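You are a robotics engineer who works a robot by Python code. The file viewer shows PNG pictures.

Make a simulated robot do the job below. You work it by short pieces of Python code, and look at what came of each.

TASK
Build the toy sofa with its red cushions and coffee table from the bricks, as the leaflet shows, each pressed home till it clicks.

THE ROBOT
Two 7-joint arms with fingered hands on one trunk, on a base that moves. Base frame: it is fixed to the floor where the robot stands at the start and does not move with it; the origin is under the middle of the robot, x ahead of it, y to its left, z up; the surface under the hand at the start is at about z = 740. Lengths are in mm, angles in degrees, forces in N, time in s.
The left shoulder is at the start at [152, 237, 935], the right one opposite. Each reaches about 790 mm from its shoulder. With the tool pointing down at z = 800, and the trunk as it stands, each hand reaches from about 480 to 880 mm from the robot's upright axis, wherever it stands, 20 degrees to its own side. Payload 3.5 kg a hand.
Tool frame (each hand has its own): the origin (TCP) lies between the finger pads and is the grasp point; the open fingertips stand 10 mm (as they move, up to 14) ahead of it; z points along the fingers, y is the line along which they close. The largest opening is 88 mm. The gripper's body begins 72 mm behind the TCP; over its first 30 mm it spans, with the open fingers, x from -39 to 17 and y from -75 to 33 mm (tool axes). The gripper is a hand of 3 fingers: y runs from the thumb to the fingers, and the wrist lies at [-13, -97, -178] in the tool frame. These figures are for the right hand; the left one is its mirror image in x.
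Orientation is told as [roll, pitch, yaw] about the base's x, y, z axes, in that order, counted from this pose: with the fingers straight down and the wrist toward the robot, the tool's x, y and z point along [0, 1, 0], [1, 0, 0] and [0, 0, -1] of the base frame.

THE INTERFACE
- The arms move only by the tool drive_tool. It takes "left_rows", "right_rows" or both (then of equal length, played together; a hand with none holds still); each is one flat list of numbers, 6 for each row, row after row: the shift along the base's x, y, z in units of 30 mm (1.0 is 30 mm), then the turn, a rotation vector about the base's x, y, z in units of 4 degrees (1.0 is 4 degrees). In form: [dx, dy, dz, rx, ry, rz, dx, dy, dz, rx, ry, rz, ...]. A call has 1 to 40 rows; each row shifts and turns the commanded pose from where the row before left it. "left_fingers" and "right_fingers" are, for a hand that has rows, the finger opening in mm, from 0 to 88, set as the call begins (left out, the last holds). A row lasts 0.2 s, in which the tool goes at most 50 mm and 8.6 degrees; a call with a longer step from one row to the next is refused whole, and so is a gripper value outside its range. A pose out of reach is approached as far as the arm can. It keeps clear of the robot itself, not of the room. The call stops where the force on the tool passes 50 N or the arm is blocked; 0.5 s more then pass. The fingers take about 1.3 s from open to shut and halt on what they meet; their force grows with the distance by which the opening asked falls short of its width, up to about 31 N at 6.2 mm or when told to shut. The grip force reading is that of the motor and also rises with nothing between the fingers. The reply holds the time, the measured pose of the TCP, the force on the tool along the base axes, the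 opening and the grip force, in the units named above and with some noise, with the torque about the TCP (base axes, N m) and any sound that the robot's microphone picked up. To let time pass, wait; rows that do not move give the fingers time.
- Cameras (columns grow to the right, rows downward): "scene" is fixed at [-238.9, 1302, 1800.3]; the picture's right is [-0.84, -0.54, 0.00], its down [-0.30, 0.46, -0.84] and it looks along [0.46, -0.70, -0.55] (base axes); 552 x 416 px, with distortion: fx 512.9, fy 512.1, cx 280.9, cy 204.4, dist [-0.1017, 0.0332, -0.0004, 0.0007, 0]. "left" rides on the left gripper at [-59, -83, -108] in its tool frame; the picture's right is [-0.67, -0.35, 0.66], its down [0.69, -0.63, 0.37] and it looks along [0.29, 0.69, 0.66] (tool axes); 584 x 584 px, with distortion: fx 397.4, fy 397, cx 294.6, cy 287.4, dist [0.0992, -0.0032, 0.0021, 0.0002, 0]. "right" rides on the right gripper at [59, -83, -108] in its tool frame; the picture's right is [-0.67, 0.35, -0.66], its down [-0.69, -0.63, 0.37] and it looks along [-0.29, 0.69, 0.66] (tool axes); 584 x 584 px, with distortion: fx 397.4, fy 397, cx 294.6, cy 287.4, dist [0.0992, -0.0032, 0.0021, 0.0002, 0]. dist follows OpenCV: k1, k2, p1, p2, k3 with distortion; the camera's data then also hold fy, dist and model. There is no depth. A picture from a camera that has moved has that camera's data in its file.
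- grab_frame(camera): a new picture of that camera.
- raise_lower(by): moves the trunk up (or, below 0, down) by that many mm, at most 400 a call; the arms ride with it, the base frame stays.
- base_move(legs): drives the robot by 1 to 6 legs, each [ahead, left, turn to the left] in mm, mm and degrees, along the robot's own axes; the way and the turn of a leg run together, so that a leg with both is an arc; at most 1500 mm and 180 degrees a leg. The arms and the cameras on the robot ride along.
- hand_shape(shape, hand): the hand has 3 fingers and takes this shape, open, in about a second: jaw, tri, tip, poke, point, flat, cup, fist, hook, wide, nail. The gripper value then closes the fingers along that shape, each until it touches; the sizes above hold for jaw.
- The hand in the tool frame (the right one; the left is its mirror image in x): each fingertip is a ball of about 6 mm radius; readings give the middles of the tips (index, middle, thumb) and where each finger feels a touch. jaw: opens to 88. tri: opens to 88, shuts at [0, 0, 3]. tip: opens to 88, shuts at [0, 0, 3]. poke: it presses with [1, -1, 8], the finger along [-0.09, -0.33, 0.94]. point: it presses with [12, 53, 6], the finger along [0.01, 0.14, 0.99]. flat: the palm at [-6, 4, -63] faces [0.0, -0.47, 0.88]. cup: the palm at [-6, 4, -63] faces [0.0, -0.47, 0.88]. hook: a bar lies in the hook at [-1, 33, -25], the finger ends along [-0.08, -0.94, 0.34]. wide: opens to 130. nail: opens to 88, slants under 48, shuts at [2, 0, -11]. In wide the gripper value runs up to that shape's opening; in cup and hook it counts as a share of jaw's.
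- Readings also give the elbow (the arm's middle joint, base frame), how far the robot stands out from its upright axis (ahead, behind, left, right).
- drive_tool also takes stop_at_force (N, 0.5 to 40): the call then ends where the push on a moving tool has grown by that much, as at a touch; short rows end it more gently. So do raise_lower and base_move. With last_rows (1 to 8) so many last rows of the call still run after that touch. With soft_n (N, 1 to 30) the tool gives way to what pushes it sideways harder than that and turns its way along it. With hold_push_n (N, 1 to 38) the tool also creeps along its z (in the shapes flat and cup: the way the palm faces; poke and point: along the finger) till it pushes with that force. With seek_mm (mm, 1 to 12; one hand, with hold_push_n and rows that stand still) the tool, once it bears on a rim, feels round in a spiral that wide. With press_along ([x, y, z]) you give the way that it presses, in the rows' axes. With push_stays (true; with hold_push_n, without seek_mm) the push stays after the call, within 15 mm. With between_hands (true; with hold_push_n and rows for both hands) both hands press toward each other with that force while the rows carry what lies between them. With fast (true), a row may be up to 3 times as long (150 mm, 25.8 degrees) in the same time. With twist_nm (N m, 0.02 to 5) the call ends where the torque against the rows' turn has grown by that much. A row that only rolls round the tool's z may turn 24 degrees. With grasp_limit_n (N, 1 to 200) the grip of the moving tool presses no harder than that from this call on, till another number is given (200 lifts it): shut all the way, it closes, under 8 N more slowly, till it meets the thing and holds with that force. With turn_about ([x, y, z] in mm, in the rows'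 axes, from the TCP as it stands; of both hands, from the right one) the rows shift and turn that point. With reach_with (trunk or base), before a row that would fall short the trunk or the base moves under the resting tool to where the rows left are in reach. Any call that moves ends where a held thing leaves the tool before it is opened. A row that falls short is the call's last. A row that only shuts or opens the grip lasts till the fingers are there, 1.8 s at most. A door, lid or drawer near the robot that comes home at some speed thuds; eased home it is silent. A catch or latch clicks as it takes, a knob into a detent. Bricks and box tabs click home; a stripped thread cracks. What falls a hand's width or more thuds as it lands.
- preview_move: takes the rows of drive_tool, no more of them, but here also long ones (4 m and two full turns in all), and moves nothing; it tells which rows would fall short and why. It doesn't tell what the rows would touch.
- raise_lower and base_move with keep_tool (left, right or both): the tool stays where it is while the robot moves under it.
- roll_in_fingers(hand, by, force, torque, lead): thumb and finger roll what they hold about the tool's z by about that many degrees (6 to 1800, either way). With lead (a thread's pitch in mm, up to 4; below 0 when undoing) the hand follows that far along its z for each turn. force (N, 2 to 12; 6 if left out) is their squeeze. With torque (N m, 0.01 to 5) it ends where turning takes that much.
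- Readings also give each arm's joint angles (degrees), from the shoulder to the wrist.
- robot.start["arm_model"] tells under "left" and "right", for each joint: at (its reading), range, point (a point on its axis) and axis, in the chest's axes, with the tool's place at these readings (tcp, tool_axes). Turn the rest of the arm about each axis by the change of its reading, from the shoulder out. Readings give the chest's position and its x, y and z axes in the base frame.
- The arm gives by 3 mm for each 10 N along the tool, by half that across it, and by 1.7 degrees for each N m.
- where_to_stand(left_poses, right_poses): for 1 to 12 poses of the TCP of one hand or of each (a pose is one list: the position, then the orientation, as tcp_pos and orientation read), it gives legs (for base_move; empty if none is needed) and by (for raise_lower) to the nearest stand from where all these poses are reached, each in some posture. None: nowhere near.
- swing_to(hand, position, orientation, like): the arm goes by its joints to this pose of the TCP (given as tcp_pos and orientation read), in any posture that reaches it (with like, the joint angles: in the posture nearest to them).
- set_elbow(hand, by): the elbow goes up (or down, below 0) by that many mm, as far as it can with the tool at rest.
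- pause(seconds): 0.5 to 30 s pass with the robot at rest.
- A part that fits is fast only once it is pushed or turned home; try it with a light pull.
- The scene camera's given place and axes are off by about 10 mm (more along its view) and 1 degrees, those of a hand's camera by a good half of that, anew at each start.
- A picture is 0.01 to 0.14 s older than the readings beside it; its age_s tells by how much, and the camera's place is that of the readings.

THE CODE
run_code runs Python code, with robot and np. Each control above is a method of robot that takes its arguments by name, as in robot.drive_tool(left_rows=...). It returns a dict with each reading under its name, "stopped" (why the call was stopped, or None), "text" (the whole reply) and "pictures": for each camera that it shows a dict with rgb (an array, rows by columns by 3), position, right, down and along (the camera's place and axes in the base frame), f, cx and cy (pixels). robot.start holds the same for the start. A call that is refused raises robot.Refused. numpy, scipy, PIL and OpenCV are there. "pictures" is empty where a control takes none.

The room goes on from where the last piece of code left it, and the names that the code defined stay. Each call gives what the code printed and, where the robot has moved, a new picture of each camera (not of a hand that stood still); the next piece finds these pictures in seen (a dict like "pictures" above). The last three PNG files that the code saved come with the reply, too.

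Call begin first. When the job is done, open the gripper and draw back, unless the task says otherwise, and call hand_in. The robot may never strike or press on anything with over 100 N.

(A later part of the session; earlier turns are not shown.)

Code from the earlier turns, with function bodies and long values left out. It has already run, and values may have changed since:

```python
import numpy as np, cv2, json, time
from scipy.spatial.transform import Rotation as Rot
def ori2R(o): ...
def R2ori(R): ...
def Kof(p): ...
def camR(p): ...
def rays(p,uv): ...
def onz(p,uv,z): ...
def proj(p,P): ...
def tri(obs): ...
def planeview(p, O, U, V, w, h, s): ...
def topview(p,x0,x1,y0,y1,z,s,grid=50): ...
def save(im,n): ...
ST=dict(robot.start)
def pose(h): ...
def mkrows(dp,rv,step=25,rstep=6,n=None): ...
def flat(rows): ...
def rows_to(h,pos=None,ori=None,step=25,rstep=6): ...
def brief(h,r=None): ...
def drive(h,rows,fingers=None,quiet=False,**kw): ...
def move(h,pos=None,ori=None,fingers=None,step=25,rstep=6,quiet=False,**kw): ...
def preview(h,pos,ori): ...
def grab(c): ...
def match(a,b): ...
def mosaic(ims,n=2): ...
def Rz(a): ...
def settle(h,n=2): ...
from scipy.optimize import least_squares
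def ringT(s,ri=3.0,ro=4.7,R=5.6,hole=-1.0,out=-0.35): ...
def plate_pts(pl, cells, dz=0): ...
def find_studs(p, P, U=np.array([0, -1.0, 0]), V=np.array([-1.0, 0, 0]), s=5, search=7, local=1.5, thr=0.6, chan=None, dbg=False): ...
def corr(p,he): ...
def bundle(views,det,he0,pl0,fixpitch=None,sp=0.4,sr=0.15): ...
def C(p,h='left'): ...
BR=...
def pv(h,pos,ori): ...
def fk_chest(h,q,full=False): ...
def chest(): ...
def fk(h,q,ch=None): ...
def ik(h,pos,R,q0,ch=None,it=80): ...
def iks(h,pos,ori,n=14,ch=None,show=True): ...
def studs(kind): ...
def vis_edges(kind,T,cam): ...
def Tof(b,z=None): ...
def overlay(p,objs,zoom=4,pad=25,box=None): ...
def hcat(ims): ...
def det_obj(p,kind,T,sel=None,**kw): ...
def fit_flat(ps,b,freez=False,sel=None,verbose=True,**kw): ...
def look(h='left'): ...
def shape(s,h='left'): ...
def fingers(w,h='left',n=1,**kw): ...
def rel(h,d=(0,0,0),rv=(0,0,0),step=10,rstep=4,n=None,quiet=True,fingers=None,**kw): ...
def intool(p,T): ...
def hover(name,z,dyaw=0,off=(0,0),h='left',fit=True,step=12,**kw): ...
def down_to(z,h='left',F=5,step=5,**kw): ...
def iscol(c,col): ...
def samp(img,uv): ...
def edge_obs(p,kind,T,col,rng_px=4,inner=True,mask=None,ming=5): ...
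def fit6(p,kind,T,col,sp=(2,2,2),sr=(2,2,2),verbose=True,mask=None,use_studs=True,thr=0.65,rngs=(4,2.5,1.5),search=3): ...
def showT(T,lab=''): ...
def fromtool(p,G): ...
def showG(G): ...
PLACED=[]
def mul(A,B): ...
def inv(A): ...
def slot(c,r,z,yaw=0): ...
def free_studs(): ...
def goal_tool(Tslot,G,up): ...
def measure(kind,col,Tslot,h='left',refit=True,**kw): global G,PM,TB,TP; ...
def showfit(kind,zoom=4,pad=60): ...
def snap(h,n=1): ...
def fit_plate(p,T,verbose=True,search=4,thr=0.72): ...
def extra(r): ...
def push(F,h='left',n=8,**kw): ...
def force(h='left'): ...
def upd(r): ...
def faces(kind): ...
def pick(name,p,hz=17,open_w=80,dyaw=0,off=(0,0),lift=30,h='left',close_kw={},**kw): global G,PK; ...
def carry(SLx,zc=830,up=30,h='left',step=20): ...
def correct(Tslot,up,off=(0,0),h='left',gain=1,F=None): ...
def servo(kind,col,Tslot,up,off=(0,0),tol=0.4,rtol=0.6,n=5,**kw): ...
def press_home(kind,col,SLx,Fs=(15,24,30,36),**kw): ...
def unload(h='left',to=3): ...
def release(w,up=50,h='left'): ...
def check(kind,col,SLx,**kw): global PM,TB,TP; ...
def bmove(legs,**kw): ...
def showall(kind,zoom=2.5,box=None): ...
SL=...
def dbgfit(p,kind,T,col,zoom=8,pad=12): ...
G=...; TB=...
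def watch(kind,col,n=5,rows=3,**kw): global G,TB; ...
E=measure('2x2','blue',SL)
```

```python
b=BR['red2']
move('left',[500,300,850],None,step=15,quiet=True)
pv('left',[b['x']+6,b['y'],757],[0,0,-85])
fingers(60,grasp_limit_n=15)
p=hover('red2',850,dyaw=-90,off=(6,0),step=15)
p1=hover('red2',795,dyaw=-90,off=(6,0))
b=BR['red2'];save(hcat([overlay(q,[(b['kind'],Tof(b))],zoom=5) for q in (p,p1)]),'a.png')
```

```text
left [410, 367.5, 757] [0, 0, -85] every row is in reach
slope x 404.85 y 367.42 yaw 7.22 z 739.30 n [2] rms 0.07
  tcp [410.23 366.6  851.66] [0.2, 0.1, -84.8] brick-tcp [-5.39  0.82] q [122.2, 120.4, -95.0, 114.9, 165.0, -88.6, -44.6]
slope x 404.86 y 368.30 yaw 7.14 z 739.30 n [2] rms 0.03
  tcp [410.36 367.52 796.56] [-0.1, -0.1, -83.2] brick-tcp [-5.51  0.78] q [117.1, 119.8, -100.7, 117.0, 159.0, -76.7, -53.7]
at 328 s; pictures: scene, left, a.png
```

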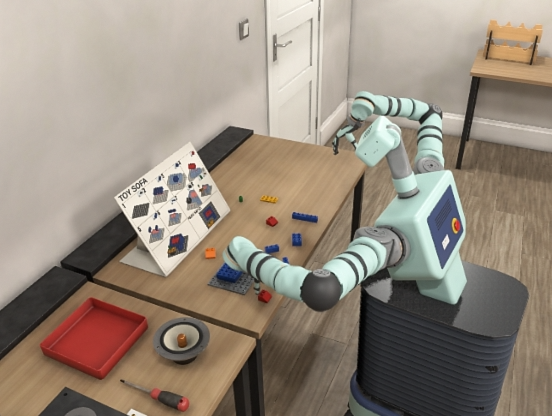

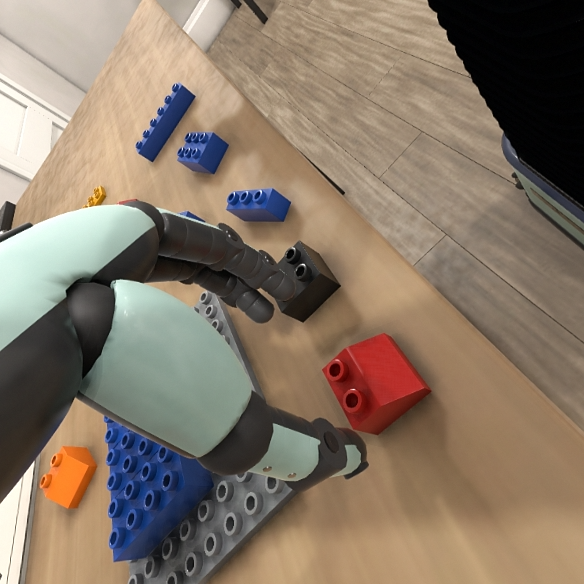

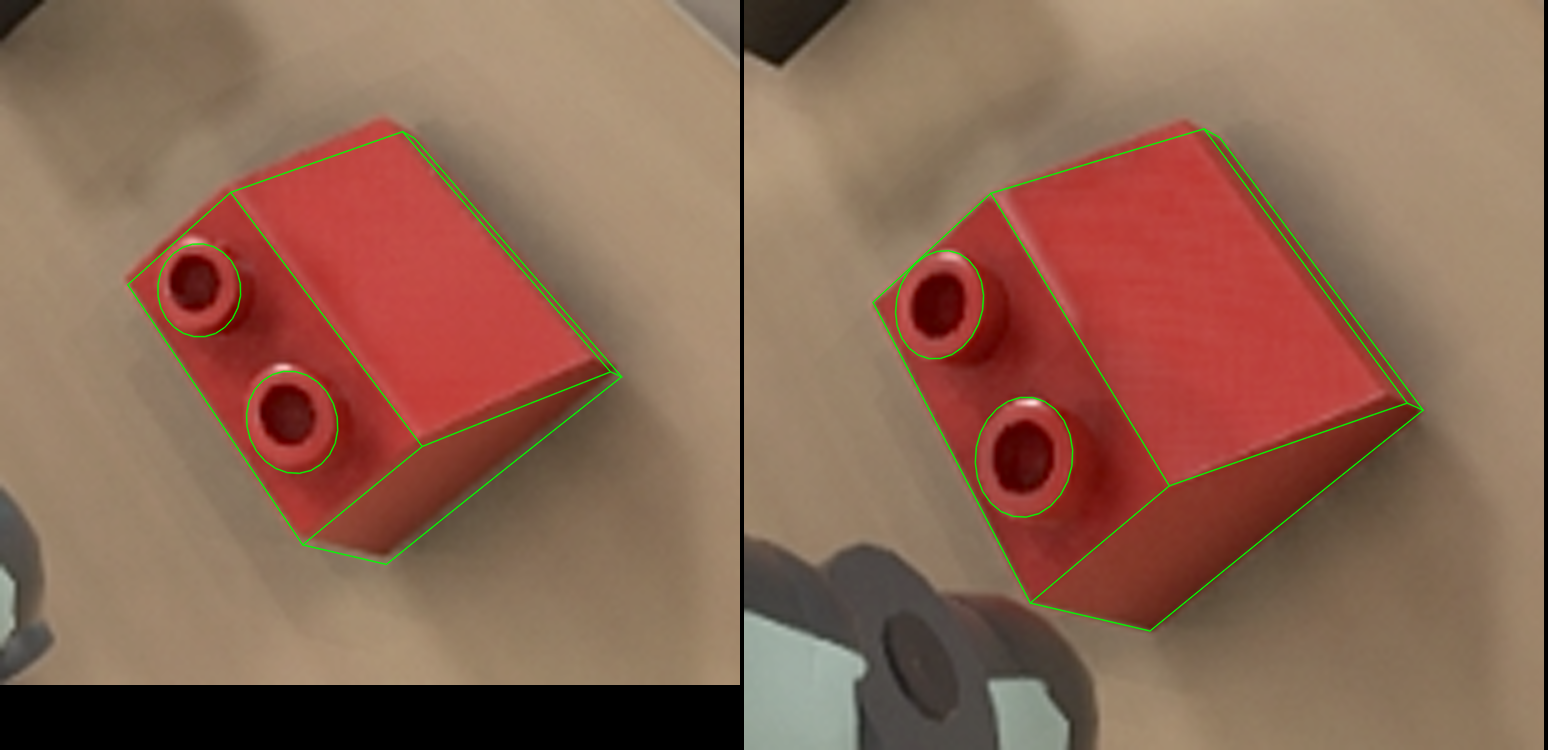

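```python
for LIP in (5.6,6.0,6.4,6.8,7.2):
    print(LIP,end='');T=fit6(p1,'slope',Tof(BR['red2']),'red')
LIP=6.4
T=fit6(p1,'slope',Tof(BR['red2']),'red');showT(T)
save(dbgfit(p1,'slope',T,'red'),'a.png')
```

```text
5.6 fit6 studs 2 rms 0.07 edges 146 med 0.11 dx [-0.07  0.12  0.15  0.39  0.11  0.23]
6.0 fit6 studs 2 rms 0.06 edges 147 med 0.11 dx [-0.06  0.12  0.13  0.35  0.12  0.17]
6.4 fit6 studs 2 rms 0.07 edges 158 med 0.10 dx [-0.02  0.08  0.04  0.32  0.16  0.09]
6.8 fit6 studs 2 rms 0.08 edges 160 med 0.09 dx [-0.01  0.09  0.01  0.36  0.1   0.07]
7.2 fit6 studs 2 rms 0.09 edges 163 med 0.09 dx [-0.    0.09 -0.04  0.42  0.05 -0.01]
 fit6 studs 2 rms 0.07 edges 158 med 0.10 dx [-0.02  0.08  0.04  0.32  0.16  0.09]
 pos [404.78 368.44 739.34] rpy [0.32 0.16 7.23]
[0.8  0.84] [[-0.03 -0.11]
 [ 0.09  0.  ]]
at 328 s; pictures: a.png
```

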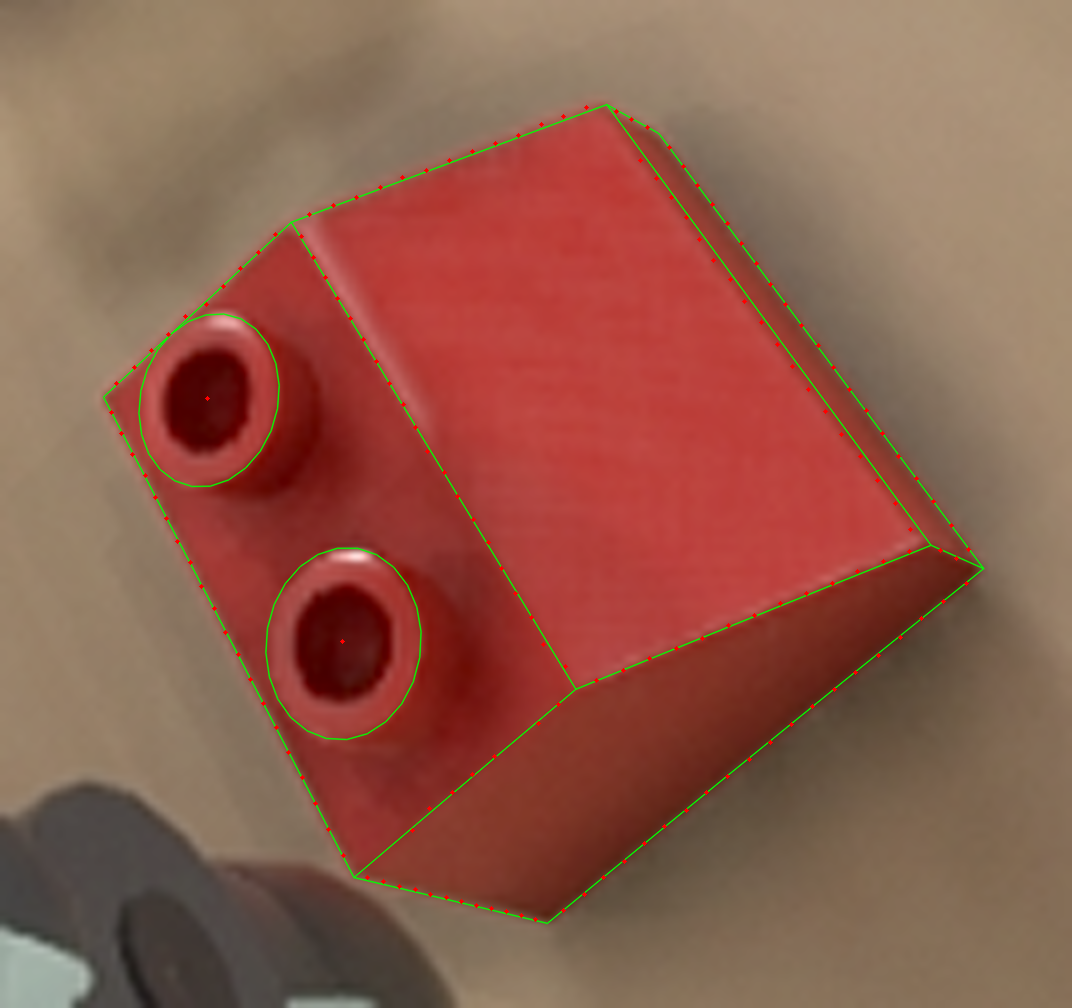

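```python
LIP=7.1
if pick('red2',p1,hz=16.8,open_w=50,dyaw=-90,off=(4.5,0),close_kw=dict(grasp_limit_n=15)):
    SL=slot(3.5,2.5,19.2,0);carry(SL,zc=840,up=22)
    E=measure('slope','red',SL)
    save(showall('slope'),'a.png')
```

```text
left t 331.0 pos [409.4, 369.2, 755.4] ori [-0.2, 0.0, -82.6] F [0.3, -0.1, 0.4] w 50.1 gf 0.0 stop: None
  w 25.5 gf 15.0 touch [[-8.4, 15.0, 2.7], [7.4, 14.4, 3.4], [0.4, -16.9, 1.9]] F [-0.3, -0.8, -0.2]
 fit6 studs 2 rms 0.17 edges 118 med 0.13 dx [-0.2   1.36 -0.24  0.99 -1.04  0.88]
 in hand: pos [-4.43 -1.15 16.48] axes z [ -1.2    0.93 -57.28] x [57.28 -0.61 -1.21]
 fit6 studs 2 rms 0.18 edges 113 med 0.07 dx [ 0.1  -0.06  0.05  0.07 -0.41 -0.31]
 in hand: pos [-4.25 -1.11 16.43] axes z [ -1.61   1.   -57.27] x [57.28 -0.29 -1.62]
left t 334.9 pos [408.0, 370.4, 786.3] ori [-0.2, 0.0, -82.6] F [0.5, 0.1, -0.3] w 25.3 gf 15.2 stop: None
left t 339.9 pos [559.8, 339.6, 800.8] ori [-1.5, -1.2, -80.7] F [0.5, -0.1, -0.1] w 25.1 gf 15.0 stop: None
[102.6, 91.8, -79.9, 86.2, 162.2, -82.9, -46.8]
 plate n 46 (out 0) rms 0.17 pos [541.9  321.8  738.69] rpy [-0.01 -0.01 10.12]
 fit6 studs 2 rms 0.55 edges 116 med 0.12 dx [ 0.3   0.57  0.11 -0.63 -0.13 -0.28]
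 ERR in slot frame [-0.12  1.12 21.07] rot [-0.62 -0.27 -0.71] | tcp [559.   340.91 801.58] G [-3.93 -1.55 16.3 ]
at 340 s; pictures: scene, left, a.png
```

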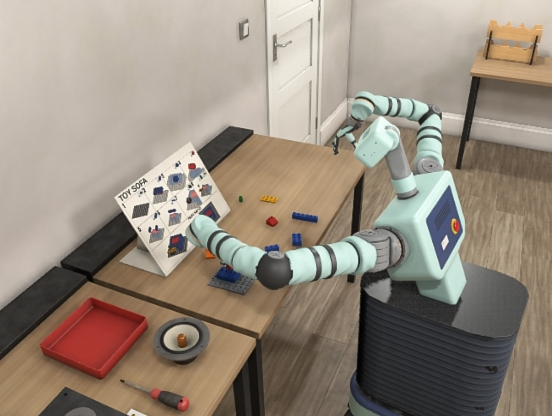

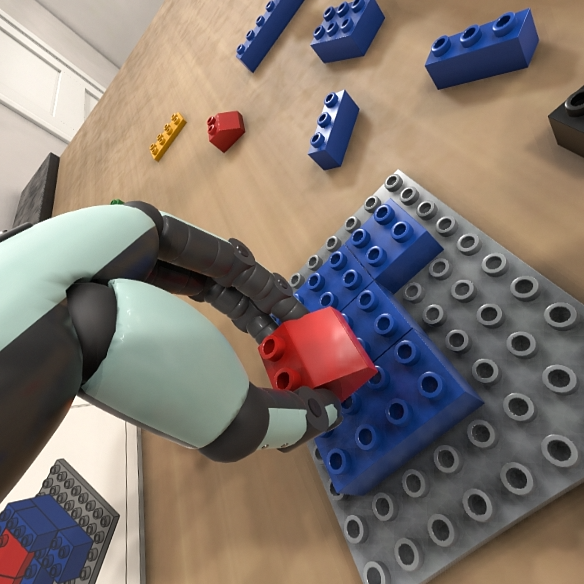

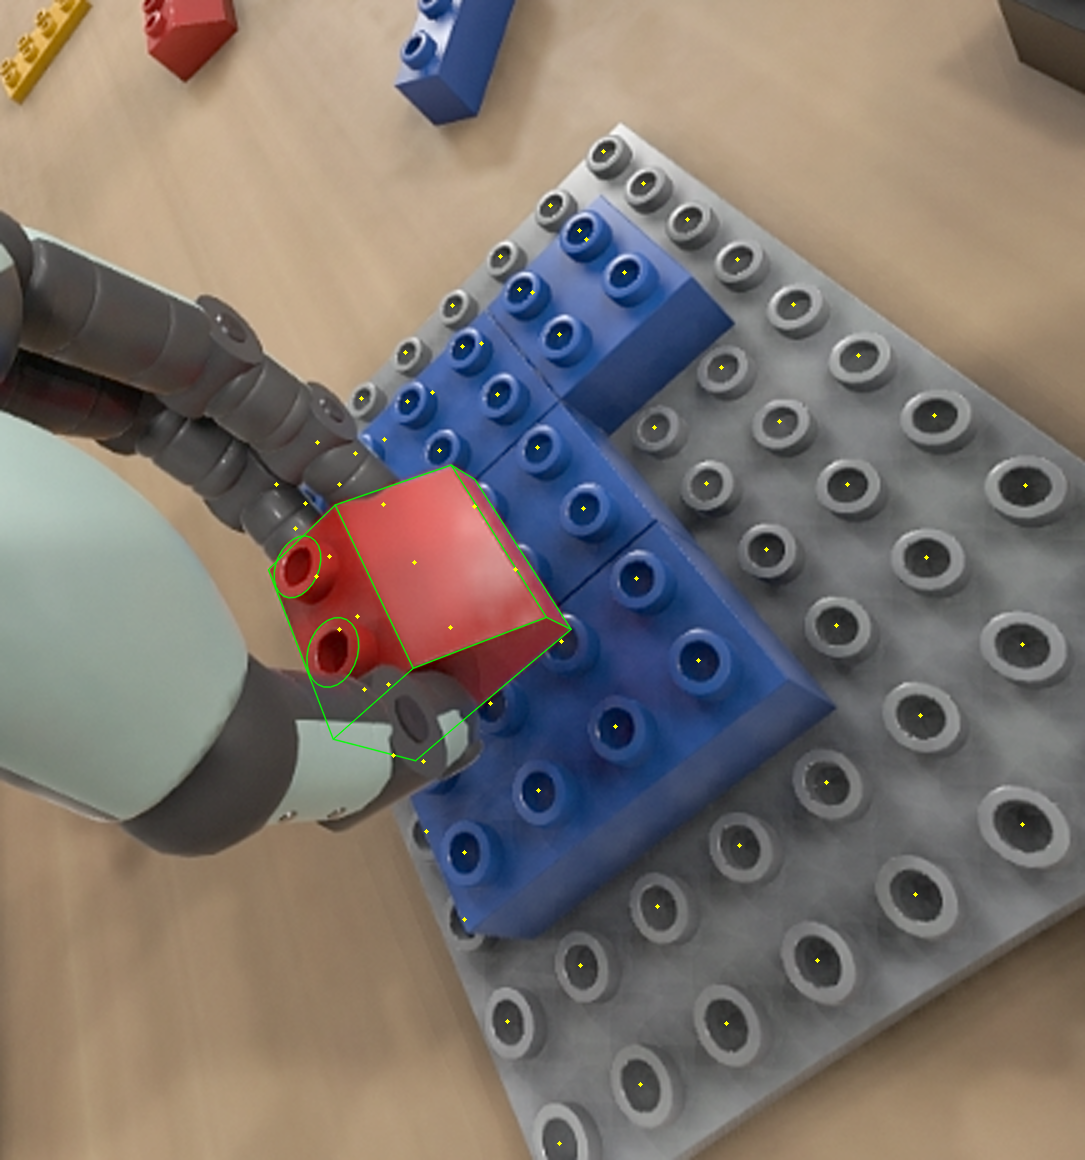

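```python
E=servo('slope','red',SL,10,(0,0),tol=0.8,n=1)
E=servo('slope','red',SL,6,(0,0),rtol=1.0)
r=rel('left',(0,0,-6),step=1,stop_at_force=3,quiet=False)
E=measure('slope','red',SL)
ok=np.abs(E[1][:2]).max()<0.8 and press_home('slope','red',SL,(12,17))
if ok:
    release(44);PLACED.append(('slope',SL));check('slope','red',SL)
save(showall('slope'),'a.png')
```

```text
plate n 45 (out 0) rms 0.17 pos [542.03 320.98 739.28] rpy [ 0.02 -0.08 10.03]
 fit6 studs 2 rms 0.64 edges 115 med 0.14 dx [ 0.05  0.01 -0.06 -0.09  0.26  0.01]
 ERR in slot frame [ 0.53 -0.34  9.89] rot [-0.26  0.41  0.31] | tcp [560.16 338.69 791.04] G [-3.93 -1.54 16.35]
 plate n 44 (out 0) rms 0.19 pos [542.47 321.25 738.74] rpy [-0.01 -0.08 10.11]
 fit6 studs 2 rms 0.45 edges 108 med 0.11 dx [-0.13  0.08  0.17  0.25 -0.54  0.07]
 ERR in slot frame [-0.46  0.64  6.82] rot [ 0.18 -0.52 -0.09] | tcp [559.35 339.57 787.27] G [-3.95 -1.66 16.18]
 plate n 44 (out 0) rms 0.19 pos [542.05 321.13 739.33] rpy [-0.03 -0.08 10.11]
 fit6 studs 2 rms 0.36 edges 110 med 0.11 dx [-0.02  0.02  0.04  0.04 -0.1   0.04]
 ERR in slot frame [-0.2   0.03  5.71] rot [ 0.22 -0.61 -0.06] | tcp [559.31 338.88 786.71] G [-3.96 -1.7  16.14]
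left t 345.0 pos [558.8, 338.5, 784.0] ori [-1.3, -0.4, -80.1] F [1.1, 0.5, 2.9] w 24.8 gf 15.1 stop: stopped in row 5 (left hand): the force on the tool changed by as much as was asked; the commanded pose now lies on the row's line, as far along as the tool got
 plate n 40 (out 0) rms 0.18 pos [541.02 321.7  740.63] rpy [-0.05 -0.03 10.04]
 fit6 studs 2 rms 0.33 edges 108 med 0.15 dx [ 0.15  0.   -0.11 -0.02  0.85 -0.17]
 ERR in slot frame [0.02 0.08 3.32] rot [ 0.22  0.19 -0.12] | tcp [558.56 339.54 785.7 ] G [-3.97 -1.7  16.25]
left t 346.8 pos [559.3, 338.2, 781.4] ori [-1.2, -0.5, -80.1] F [1.6, 0.7, 10.7] w 24.9 gf 14.8 stop: None
    [] [[-7.0, 14.6, 3.3], [6.2, 13.6, 4.1], [1.2, -18.2, 2.2]] [-0.03, 0.03, 0.05]
 plate n 40 (out 0) rms 0.19 pos [541.65 321.   739.61] rpy [-0.11 -0.08  9.96]
 fit6 studs 2 rms 0.40 edges 117 med 0.12 dx [ 0.18  0.34  1.43  0.33  3.36 -0.08]
 ERR in slot frame [-0.19  0.39  1.35] rot [ 0.49  3.4  -0.16] | tcp [559.41 338.82 781.27] G [-4.49 -2.09 14.81]
*** HEARD click at 348.6
left t 348.6 pos [560.2, 339.2, 780.0] ori [-1.2, -0.2, -80.0] F [3.2, 1.9, 16.2] w 26.5 gf 15.6 stop: None heard=click
    ['heard: click'] [[-8.0, 12.5, 3.4], [7.9, 13.9, 3.7], [0.3, -20.1, 4.4]] [0.18, 0.03, 0.01]
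 plate n 38 (out 0) rms 0.21 pos [542.35 320.88 739.46] rpy [-0.08 -0.09  9.92]
 fit6 studs 2 rms 0.43 edges 102 med 0.10 dx [-0.19  0.34  0.18 -0.59 -3.29 -0.04]
 ERR in slot frame [-0.04  0.18  0.21] rot [ 0.1   0.14 -0.09] | tcp [559.9  338.15 779.81] G [-4.01 -2.3  14.62]
  unloaded [ 1.3  -0.04  3.36]
left t 356.0 pos [559.1, 339.7, 779.3] ori [-1.6, -0.5, -80.1] F [0.7, -0.8, -0.6] w 44.0 gf 0.1 stop: None
left t 358.4 pos [559.8, 340.1, 828.6] ori [-1.6, -0.5, -80.1] F [0.0, -0.7, -0.5] w 44.0 gf 0.1 stop: None
 plate n 52 (out 1) rms 0.14 pos [540.01 320.66 740.4 ] rpy [-0.12 -0.07  9.95]
 fit6 studs 2 rms 0.19 edges 126 med 0.08 dx [-0.1   0.28  0.52  0.11 -0.44 -0.17]
 SEAT [-0.01  0.3   0.52] [ 0.11 -0.44 -0.17]
at 359 s; pictures: scene, left, a.png
```

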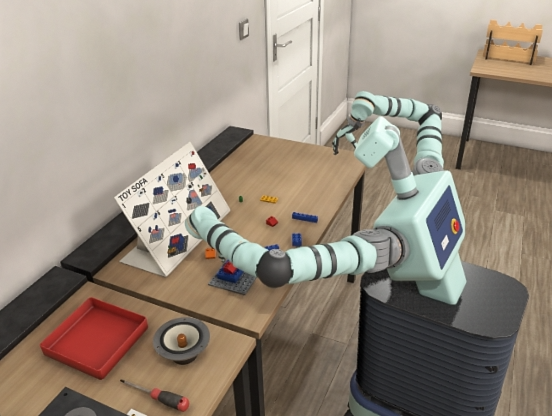

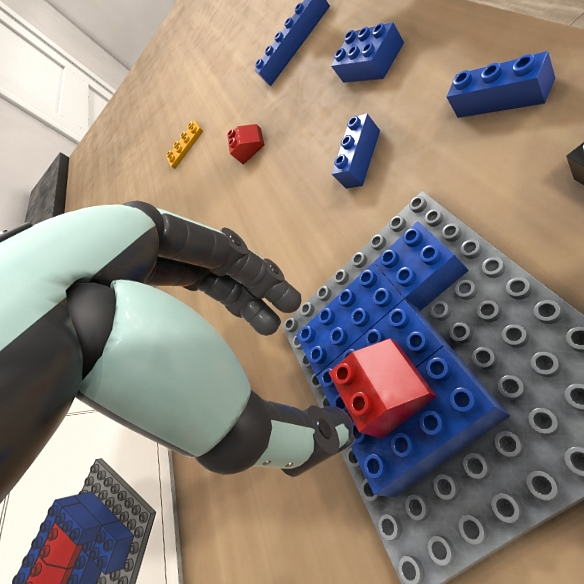

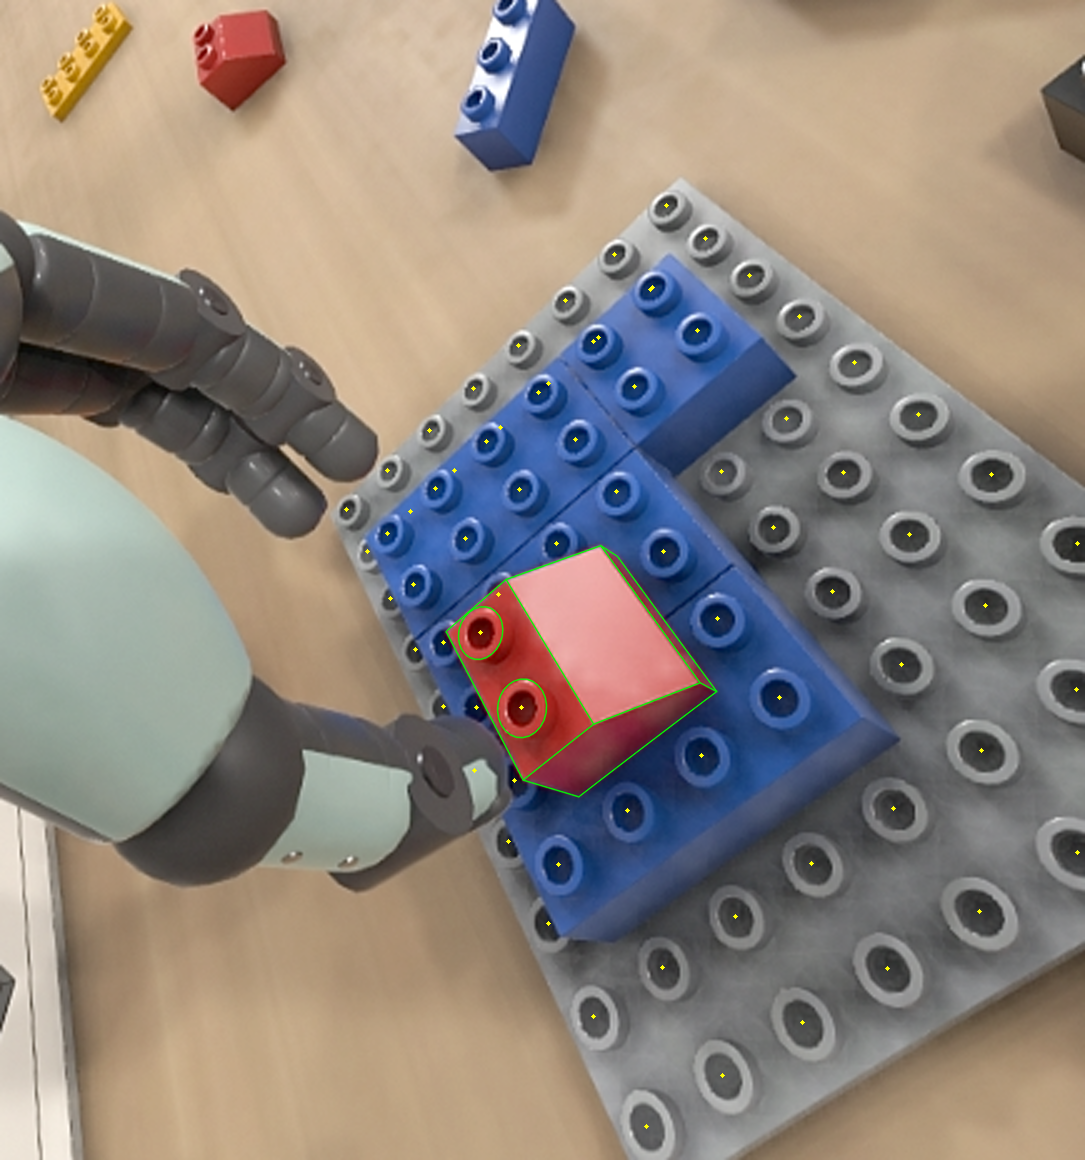

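```python
b=BR['red1']
move('left',[560,320,860],[0,0,-60],step=15,quiet=True)
fingers(50)
p=hover('red1',850,step=20)
p1=hover('red1',790)
b=BR['red1'];T=fit6(p1,'slope',Tof(b),'red');showT(T)
save(hcat([overlay(q,[(b['kind'],Tof(b))],zoom=5) for q in (p,p1)]),'a.png')
```

```text
slope x 600.18 y 23.78 yaw -4.65 z 739.30 n [2] rms 0.06
  tcp [599.31  22.21 850.  ] [-0.3, 0.0, -3.8] brick-tcp [0.87 1.57] q [134.8, 49.0, -94.1, 100.0, 98.9, -82.3, 105.7]
slope x 601.10 y 23.29 yaw -4.70 z 739.30 n [2] rms 0.06
  tcp [599.81  21.76 790.71] [0.0, 0.0, -5.0] brick-tcp [1.29 1.53] q [130.7, 47.2, -98.3, 102.0, 90.0, -76.8, 109.1]
 fit6 studs 2 rms 0.21 edges 146 med 0.08 dx [ 0.1   0.18 -0.11  0.03  0.56  0.2 ]
 pos [601.1   23.48 739.19] rpy [ 0.03  0.56 -4.5 ]
at 368 s; pictures: scene, left, a.png
```

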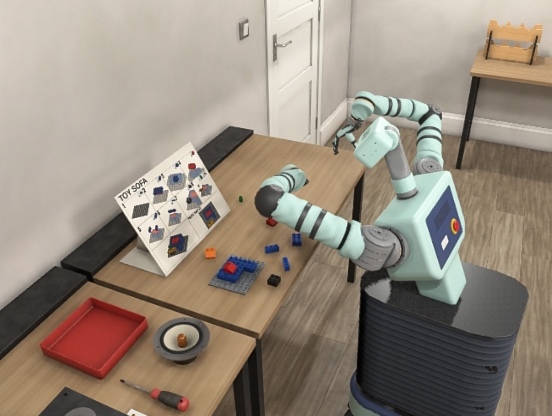

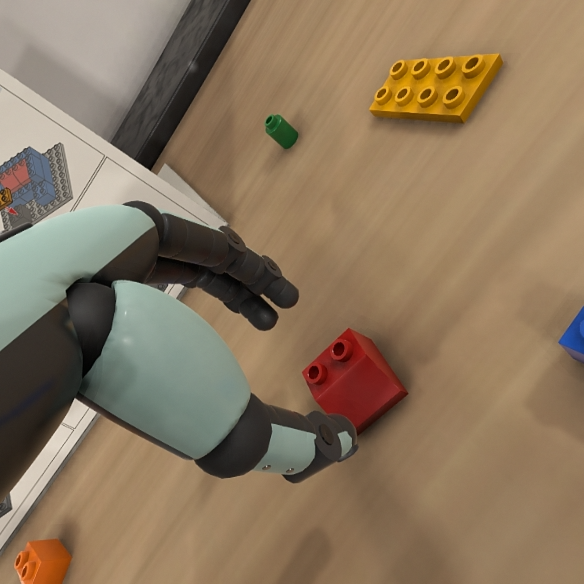

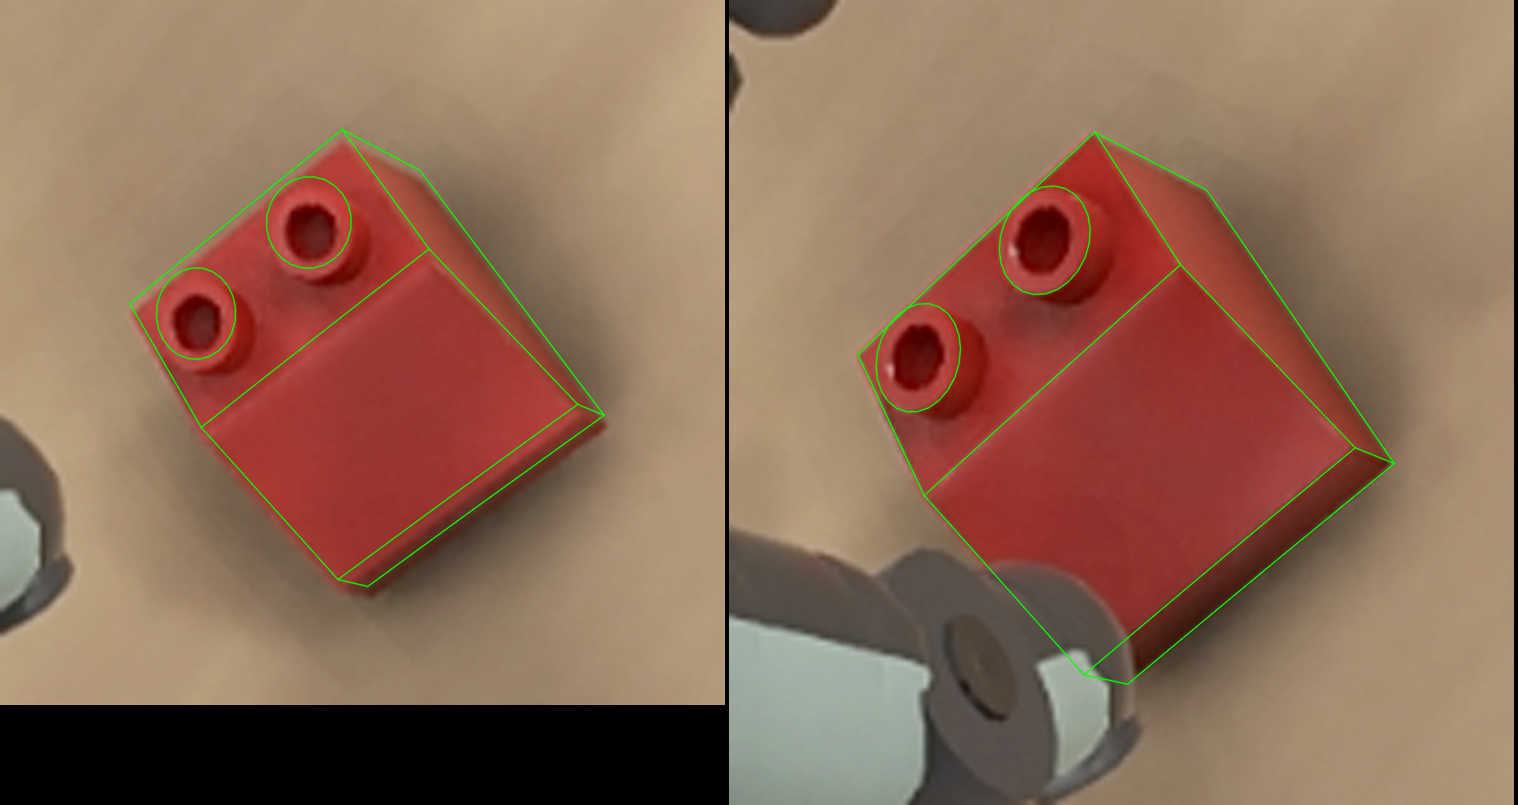

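```python
b=BR['red1'];d=np.array([b['x'],b['y'],0])-p1['tcp'];d[2]=0
rel('left',d,Rot.from_matrix(ori2R([0,-2,b['yaw']])@p1['R'].T).as_rotvec(degrees=True),fingers=46,n=2)
rel('left',(0,0,756-p1['tcp'][2]),step=5,stop_at_force=4,quiet=False)
r=rel('left',(0,0,-12),step=1,stop_at_force=2,quiet=False);print(r.get('left_touch'),r['left_fingertips'])
F=force();print(F,ST.get('left_touch'))
pa=look();T=fit6(pa,'slope',Tof(b),'red');showG(intool(pa,T))
```

```text
left t 370.7 pos [600.6, 24.1, 757.2] ori [0.2, -1.9, -4.5] F [0.2, 1.2, 0.4] w 44.6 gf 0.1 stop: None
left t 372.7 pos [601.1, 24.0, 750.9] ori [0.1, -1.9, -4.5] F [0.3, 0.4, 0.2] w 44.6 gf 0.0 stop: stopped in row 8 (left hand): the force on the tool changed by as much as was asked; the commanded pose now lies on the row's line, as far along as the tool got
[None, None, [-2.5, -33.6, 9.3]] [[-7.2, 29.3, 2.3], [6.9, 29.2, 3.6], [-0.2, -29.5, 1.7]]
[ 0.53 -0.39  1.88] [None, None, [-3.2, -32.6, 9.8]]
 fit6 studs 2 rms 0.25 edges 124 med 0.10 dx [-1.23  0.25  0.02 -0.05  0.13  0.17]
 in hand: pos [-0.22 -0.11 11.95] axes z [  0.16   2.   -57.26] x [-0.1  57.26  2.  ]
at 373 s; pictures: scene, left
```

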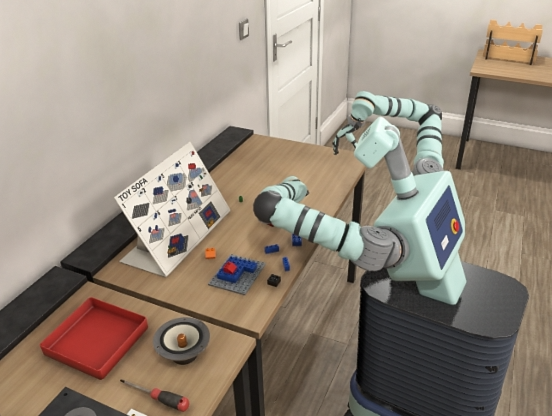

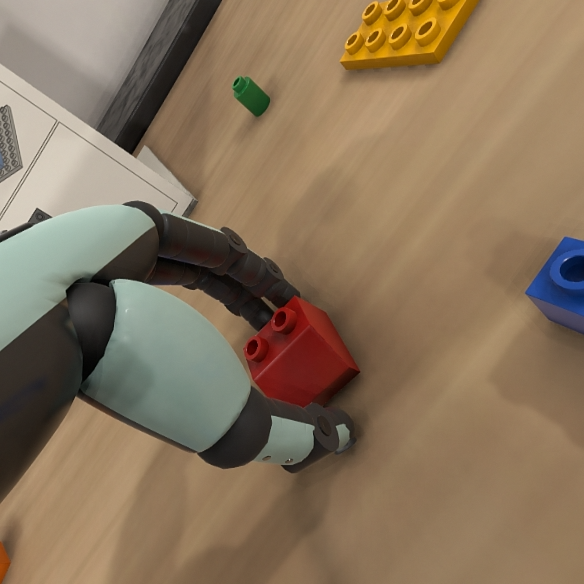

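```python
r=fingers(0,n=6,grasp_limit_n=8);print(r['left_grip_width'],r['left_gripper_force'],r.get('left_touch'),r['left_fingertips'],r['left_force'])
pb=look();TB=fit6(pb,'slope',T,'red');G=intool(pb,TB);showG(G)
rel('left',(0,0,6),step=2)
watch('slope','red',6)
save(dbgfit(look(),'slope',TB,'red',zoom=6,pad=30),'a.png')
```

```text
26.1 8.0 [[-7.3, 13.3, 2.7], [7.5, 12.6, 2.4], [0.1, -17.6, 3.8]] [[-7.1, 17.3, 2.9], [6.5, 17.4, 2.8], [-0.4, -22.2, 1.4]] [0.7, -0.5, 2.3]
 fit6 studs 1 rms 0.42 edges 114 med 0.11 dx [-2.13  0.1   0.09 -0.08 -1.33 -0.19]
 in hand: pos [-0.19 -2.09 11.61] axes z [  0.27   0.74 -57.29] x [-0.29 57.29  0.74]
[ 0.17 -0.95 13.31] tilt [0.43 0.53] yaw -1.00 21.7 7.6 [[-8.1, 11.0, 3.9], [7.1, 11.3, 4.0], [0.8, -16.2, 4.3]]
[ 0.46 -0.   13.81] tilt [ 0.35 -0.91] yaw -1.53 21.7 7.6 [[-8.0, 11.6, 3.7], [8.3, 11.9, 3.9], [0.8, -16.3, 5.1]]
[ 0.1  -0.33 13.34] tilt [ 0.61 -1.08] yaw -1.67 21.7 7.8 [[-7.9, 9.7, 3.7], [8.2, 10.5, 4.2], [0.4, -15.7, 4.3]]
[-0.15  0.1  13.25] tilt [ 1.21 -2.44] yaw -2.05 21.7 7.6 [[-6.8, 10.8, 4.4], [8.1, 10.5, 3.5], [-0.2, -15.7, 5.3]]
[-0.06  0.64 13.36] tilt [ 1.19 -3.63] yaw -2.43 21.7 7.8 [[-8.1, 10.8, 4.3], [7.6, 11.0, 4.0], [-0.1, -15.9, 5.5]]
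[ 0.12  0.93 13.6 ] tilt [ 1.01 -4.04] yaw -2.49 21.7 8.0 [[-7.6, 10.3, 4.3], [8.3, 11.1, 4.1], [0.2, -16.3, 5.9]]
[] []
at 381 s; pictures: scene, left, a.png
```

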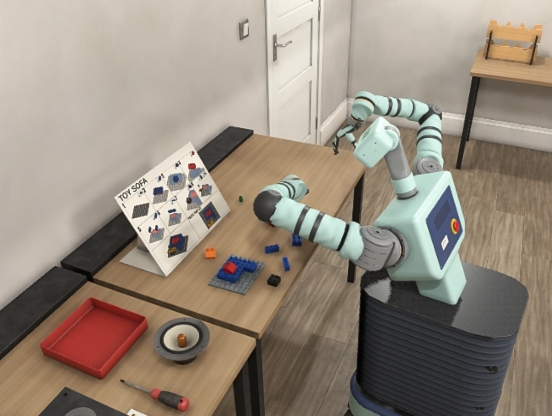

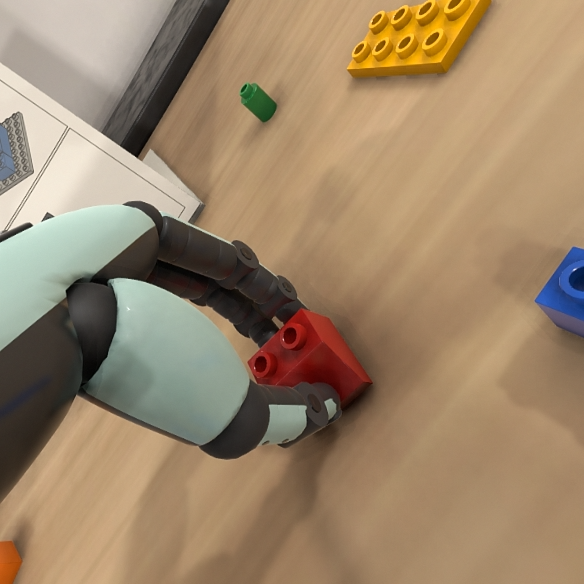

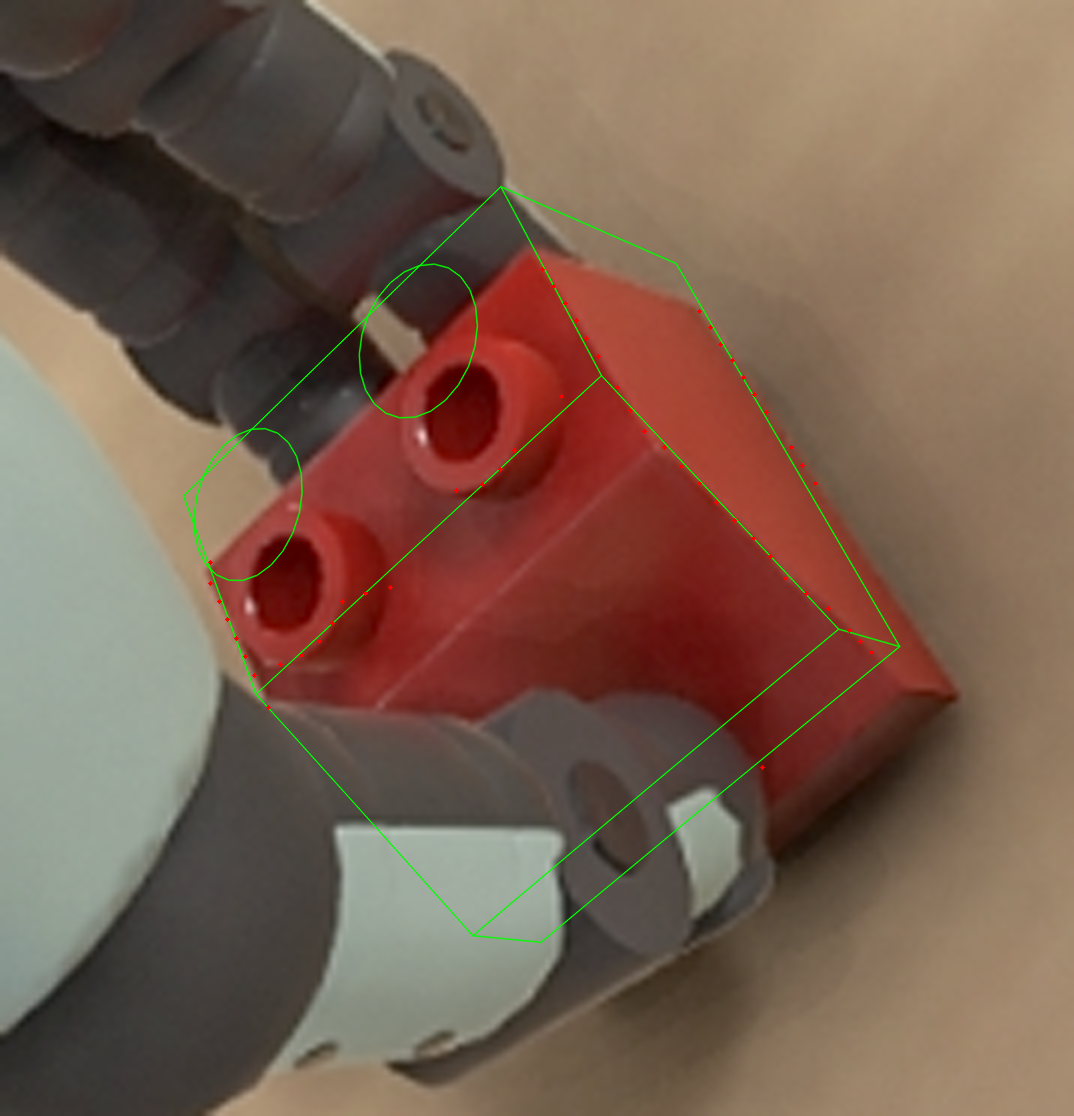

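```python
p=look()
def pnp_init(p,kind,T0,pts3,pts2):
    def TT(x): return (T0[0]@Rot.from_rotvec(x[3:],degrees=True).as_matrix(),T0[1]+x[:3])
    f=least_squares(lambda x:np.r_[(proj(p,np.array(pts3)@TT(x)[0].T+TT(x)[1])-pts2).ravel(),x*0.01],np.zeros(6));return TT(f.x)
A=proj(p,np.vstack([faces('slope')[0],studs('slope')])@TB[0].T+TB[1]);bx=np.array([int(A[:,0].min()-30),int(A[:,1].min()-30)])
pts2=(np.array([[462,411],[287,580],[530,248],[957,695],[700,307],[908,693]])+.5)/6-.5+bx
pts3=[[8,-8,23.4],[8,8,23.4],[15.7,-15.7,19.1],[-15.7,-15.7,.4],[15.7,-15.7,.4],[-15.7,-15.7,7.1]]
T=pnp_init(p,'slope',TB,pts3,pts2);TB=fit6(p,'slope',T,'red');showT(TB);G=intool(p,TB);showG(G)
watch('slope','red',4,rows=5)
save(dbgfit(look(),'slope',TB,'red',zoom=6,pad=30),'a.png')
```

```text
fit6 studs 2 rms 0.57 edges 110 med 0.13 dx [-0.13 -0.16  0.51  0.28 -0.15  0.46]
 pos [597.06  24.01 742.53] rpy [ -0.16 -10.58  -5.17]
 in hand: pos [-0.03 -3.2  14.62] axes z [  0.46  -8.61 -56.65] x [-0.56 56.65 -8.61]
[-0.06 -3.46 14.4 ] tilt [ 0.52 -8.92] yaw -0.43 22.1 8.1 [[-6.8, 11.1, 4.2], [7.8, 10.6, 3.7], [-0.1, -16.2, 4.2]]
[-0.06 -3.45 14.42] tilt [ 0.51 -8.94] yaw -0.44 22.1 8.0 [[-6.8, 11.5, 3.9], [8.0, 11.0, 4.7], [0.0, -15.5, 5.6]]
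[-0.08 -3.43 14.44] tilt [ 0.58 -8.98] yaw -0.47 22.1 8.6 [[-6.7, 11.0, 4.3], [8.2, 10.5, 4.1], [-0.6, -15.6, 5.0]]
[-0.06 -3.43 14.45] tilt [ 0.56 -8.98] yaw -0.44 22.1 8.9 [[-7.3, 10.7, 3.6], [7.8, 11.3, 4.1], [-0.2, -16.2, 5.5]]
[0.84 0.69] [[ 0.91 -0.08]
 [ 0.91 -0.12]]
at 385 s; pictures: scene, a.png
```

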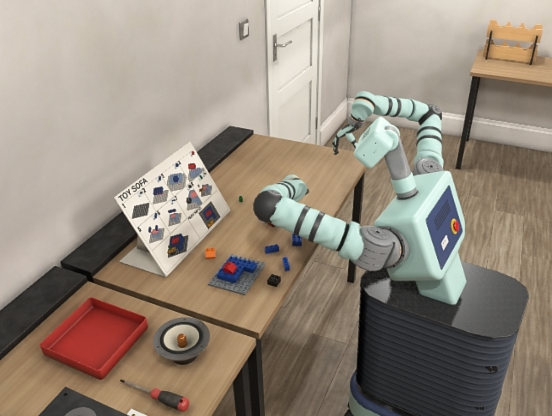

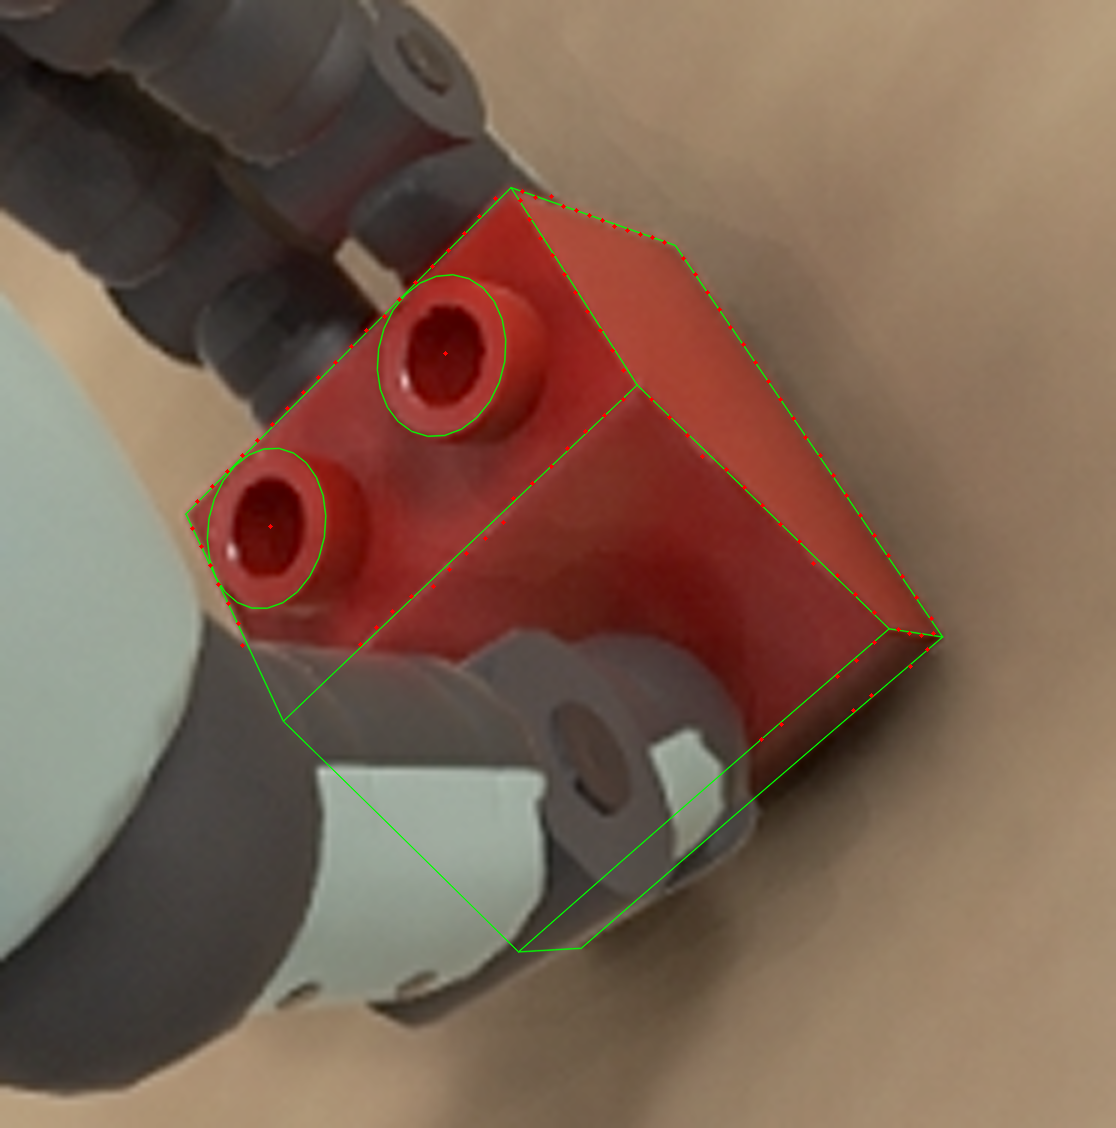

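```python
rel('left',(0,0,-5),step=1.5);fingers(48,n=3)
rel('left',(0,0,40),step=6);settle('left');p1=look()
BR['red1']=b=fit_flat([p1],BR['red1']);T=fit6(p1,'slope',Tof(b),'red');showT(T)
Rt=ori2R([0,26,b['yaw']])
mid=np.array([7.0,0,14.7])   # midway between the tip centres, in the brick's frame
tg=Tof(b)[1]+Rz(b['yaw'])@mid-Rt[:,2]*3
pv('left',tg,[0,26,b['yaw']])
move('left',tg+[0,0,30],Rt,step=8,rstep=4,fingers=44);settle('left');p1=look()
BR['red1']=b=fit_flat([p1],BR['red1']);T=fit6(p1,'slope',Tof(b),'red');showT(T);print(tg,p1['tcp'],ST['left_joint angles'],ST['left_fingertips'])
```

```text
slope x 596.48 y 23.64 yaw -4.90 z 739.30 n [2] rms 0.04
 fit6 studs 2 rms 0.25 edges 147 med 0.10 dx [ 0.21  0.27 -0.25 -0.07  0.62  0.15]
 pos [596.58  23.89 739.05] rpy [-0.07  0.62 -4.75]
left [604.76  22.93 756.7 ] [0, 26, -4.901694036534403] every row is in reach
left t 393.8 pos [604.1, 22.5, 786.4] ori [0.3, 26.2, -5.1] F [0.6, 0.1, -0.2] w 43.3 gf 0.0 stop: None
slope x 596.46 y 24.54 yaw -4.92 z 739.30 n [2] rms 0.05
 fit6 studs 2 rms 0.24 edges 130 med 0.13 dx [ 0.03  0.28 -0.52 -0.28  0.59  0.19]
 pos [596.39  24.78 738.78] rpy [-0.28  0.59 -4.73]
[604.76  22.93 756.7 ] [603.34  22.21 786.78] [126.7, 39.0, -93.0, 74.6, 125.9, -89.6, 83.2] [[-7.4, 27.9, 3.0], [7.5, 28.5, 3.2], [0.0, -28.5, 3.4]]
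at 394 s; pictures: scene, left
```

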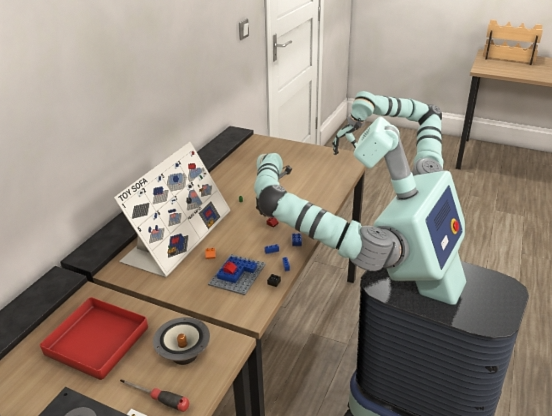

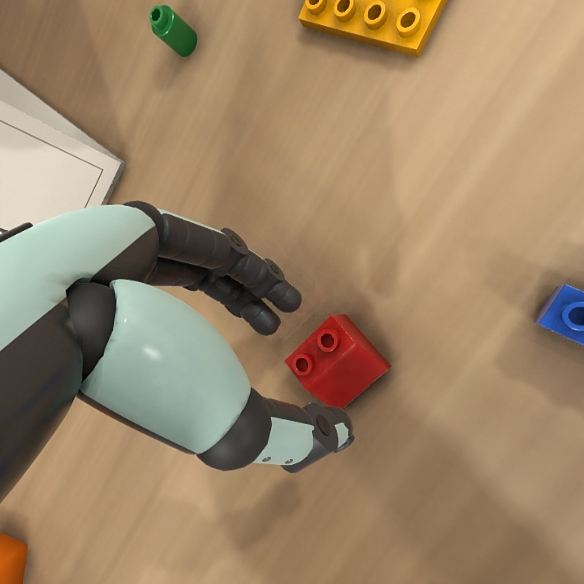

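```python
Rt=ori2R([0,24,b['yaw']]);mid=np.array([6.0,0,30.])
tg=Tof(b)[1]+Rz(b['yaw'])@mid-Rt[:,2]*3
rel('left',tg-p1['tcp'],Rot.from_matrix(Rt@p1['R'].T).as_rotvec(degrees=True),fingers=30,step=4);settle('left')
p2=look();T=fit6(p2,'slope',Tof(b),'red');G=intool(p2,T)
def tips_in(G): return (np.array(ST['left_fingertips'])-G[1])@G[0]
print(tips_in(G))
e=tips_in(G);dx=24.5-e[:2,0].mean();dy=-e[:,1].mean();print(dx,dy)
rel('left',Rz(b['yaw'])@[dx,dy,0],n=1)
r=rel('left',(0,0,-20),step=1.2,stop_at_force=2,quiet=False);print(r.get('left_touch'))
pa=look();T=fit6(pa,'slope',T,'red');G=intool(pa,T);print(tips_in(G))
```

```text
fit6 studs 2 rms 0.26 edges 117 med 0.12 dx [ 1.5  -1.06 -1.11 -0.24  0.48  0.21]
[[ 25.41  -7.33  23.  ]
 [ 25.44   7.68  22.42]
 [-13.86  -0.45  40.32]]
-0.9276635529557993 0.033674185442663894
left t 399.7 pos [603.9, 23.8, 758.4] ori [0.1, 24.0, -4.7] F [0.3, 0.9, -0.1] w 30.8 gf 0.0 stop: stopped in row 14 (left hand): the force on the tool changed by as much as was asked; the commanded pose now lies on the row's line, as far along as the tool got
None
 fit6 studs 2 rms 0.42 edges 105 med 0.13 dx [-2.02  1.26  0.87 -0.03 -0.05 -0.01]
[[ 24.77  -7.55   8.59]
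 [ 24.82   7.45   8.02]
 [-14.47  -0.64  25.96]]
at 400 s; pictures: scene, left
```

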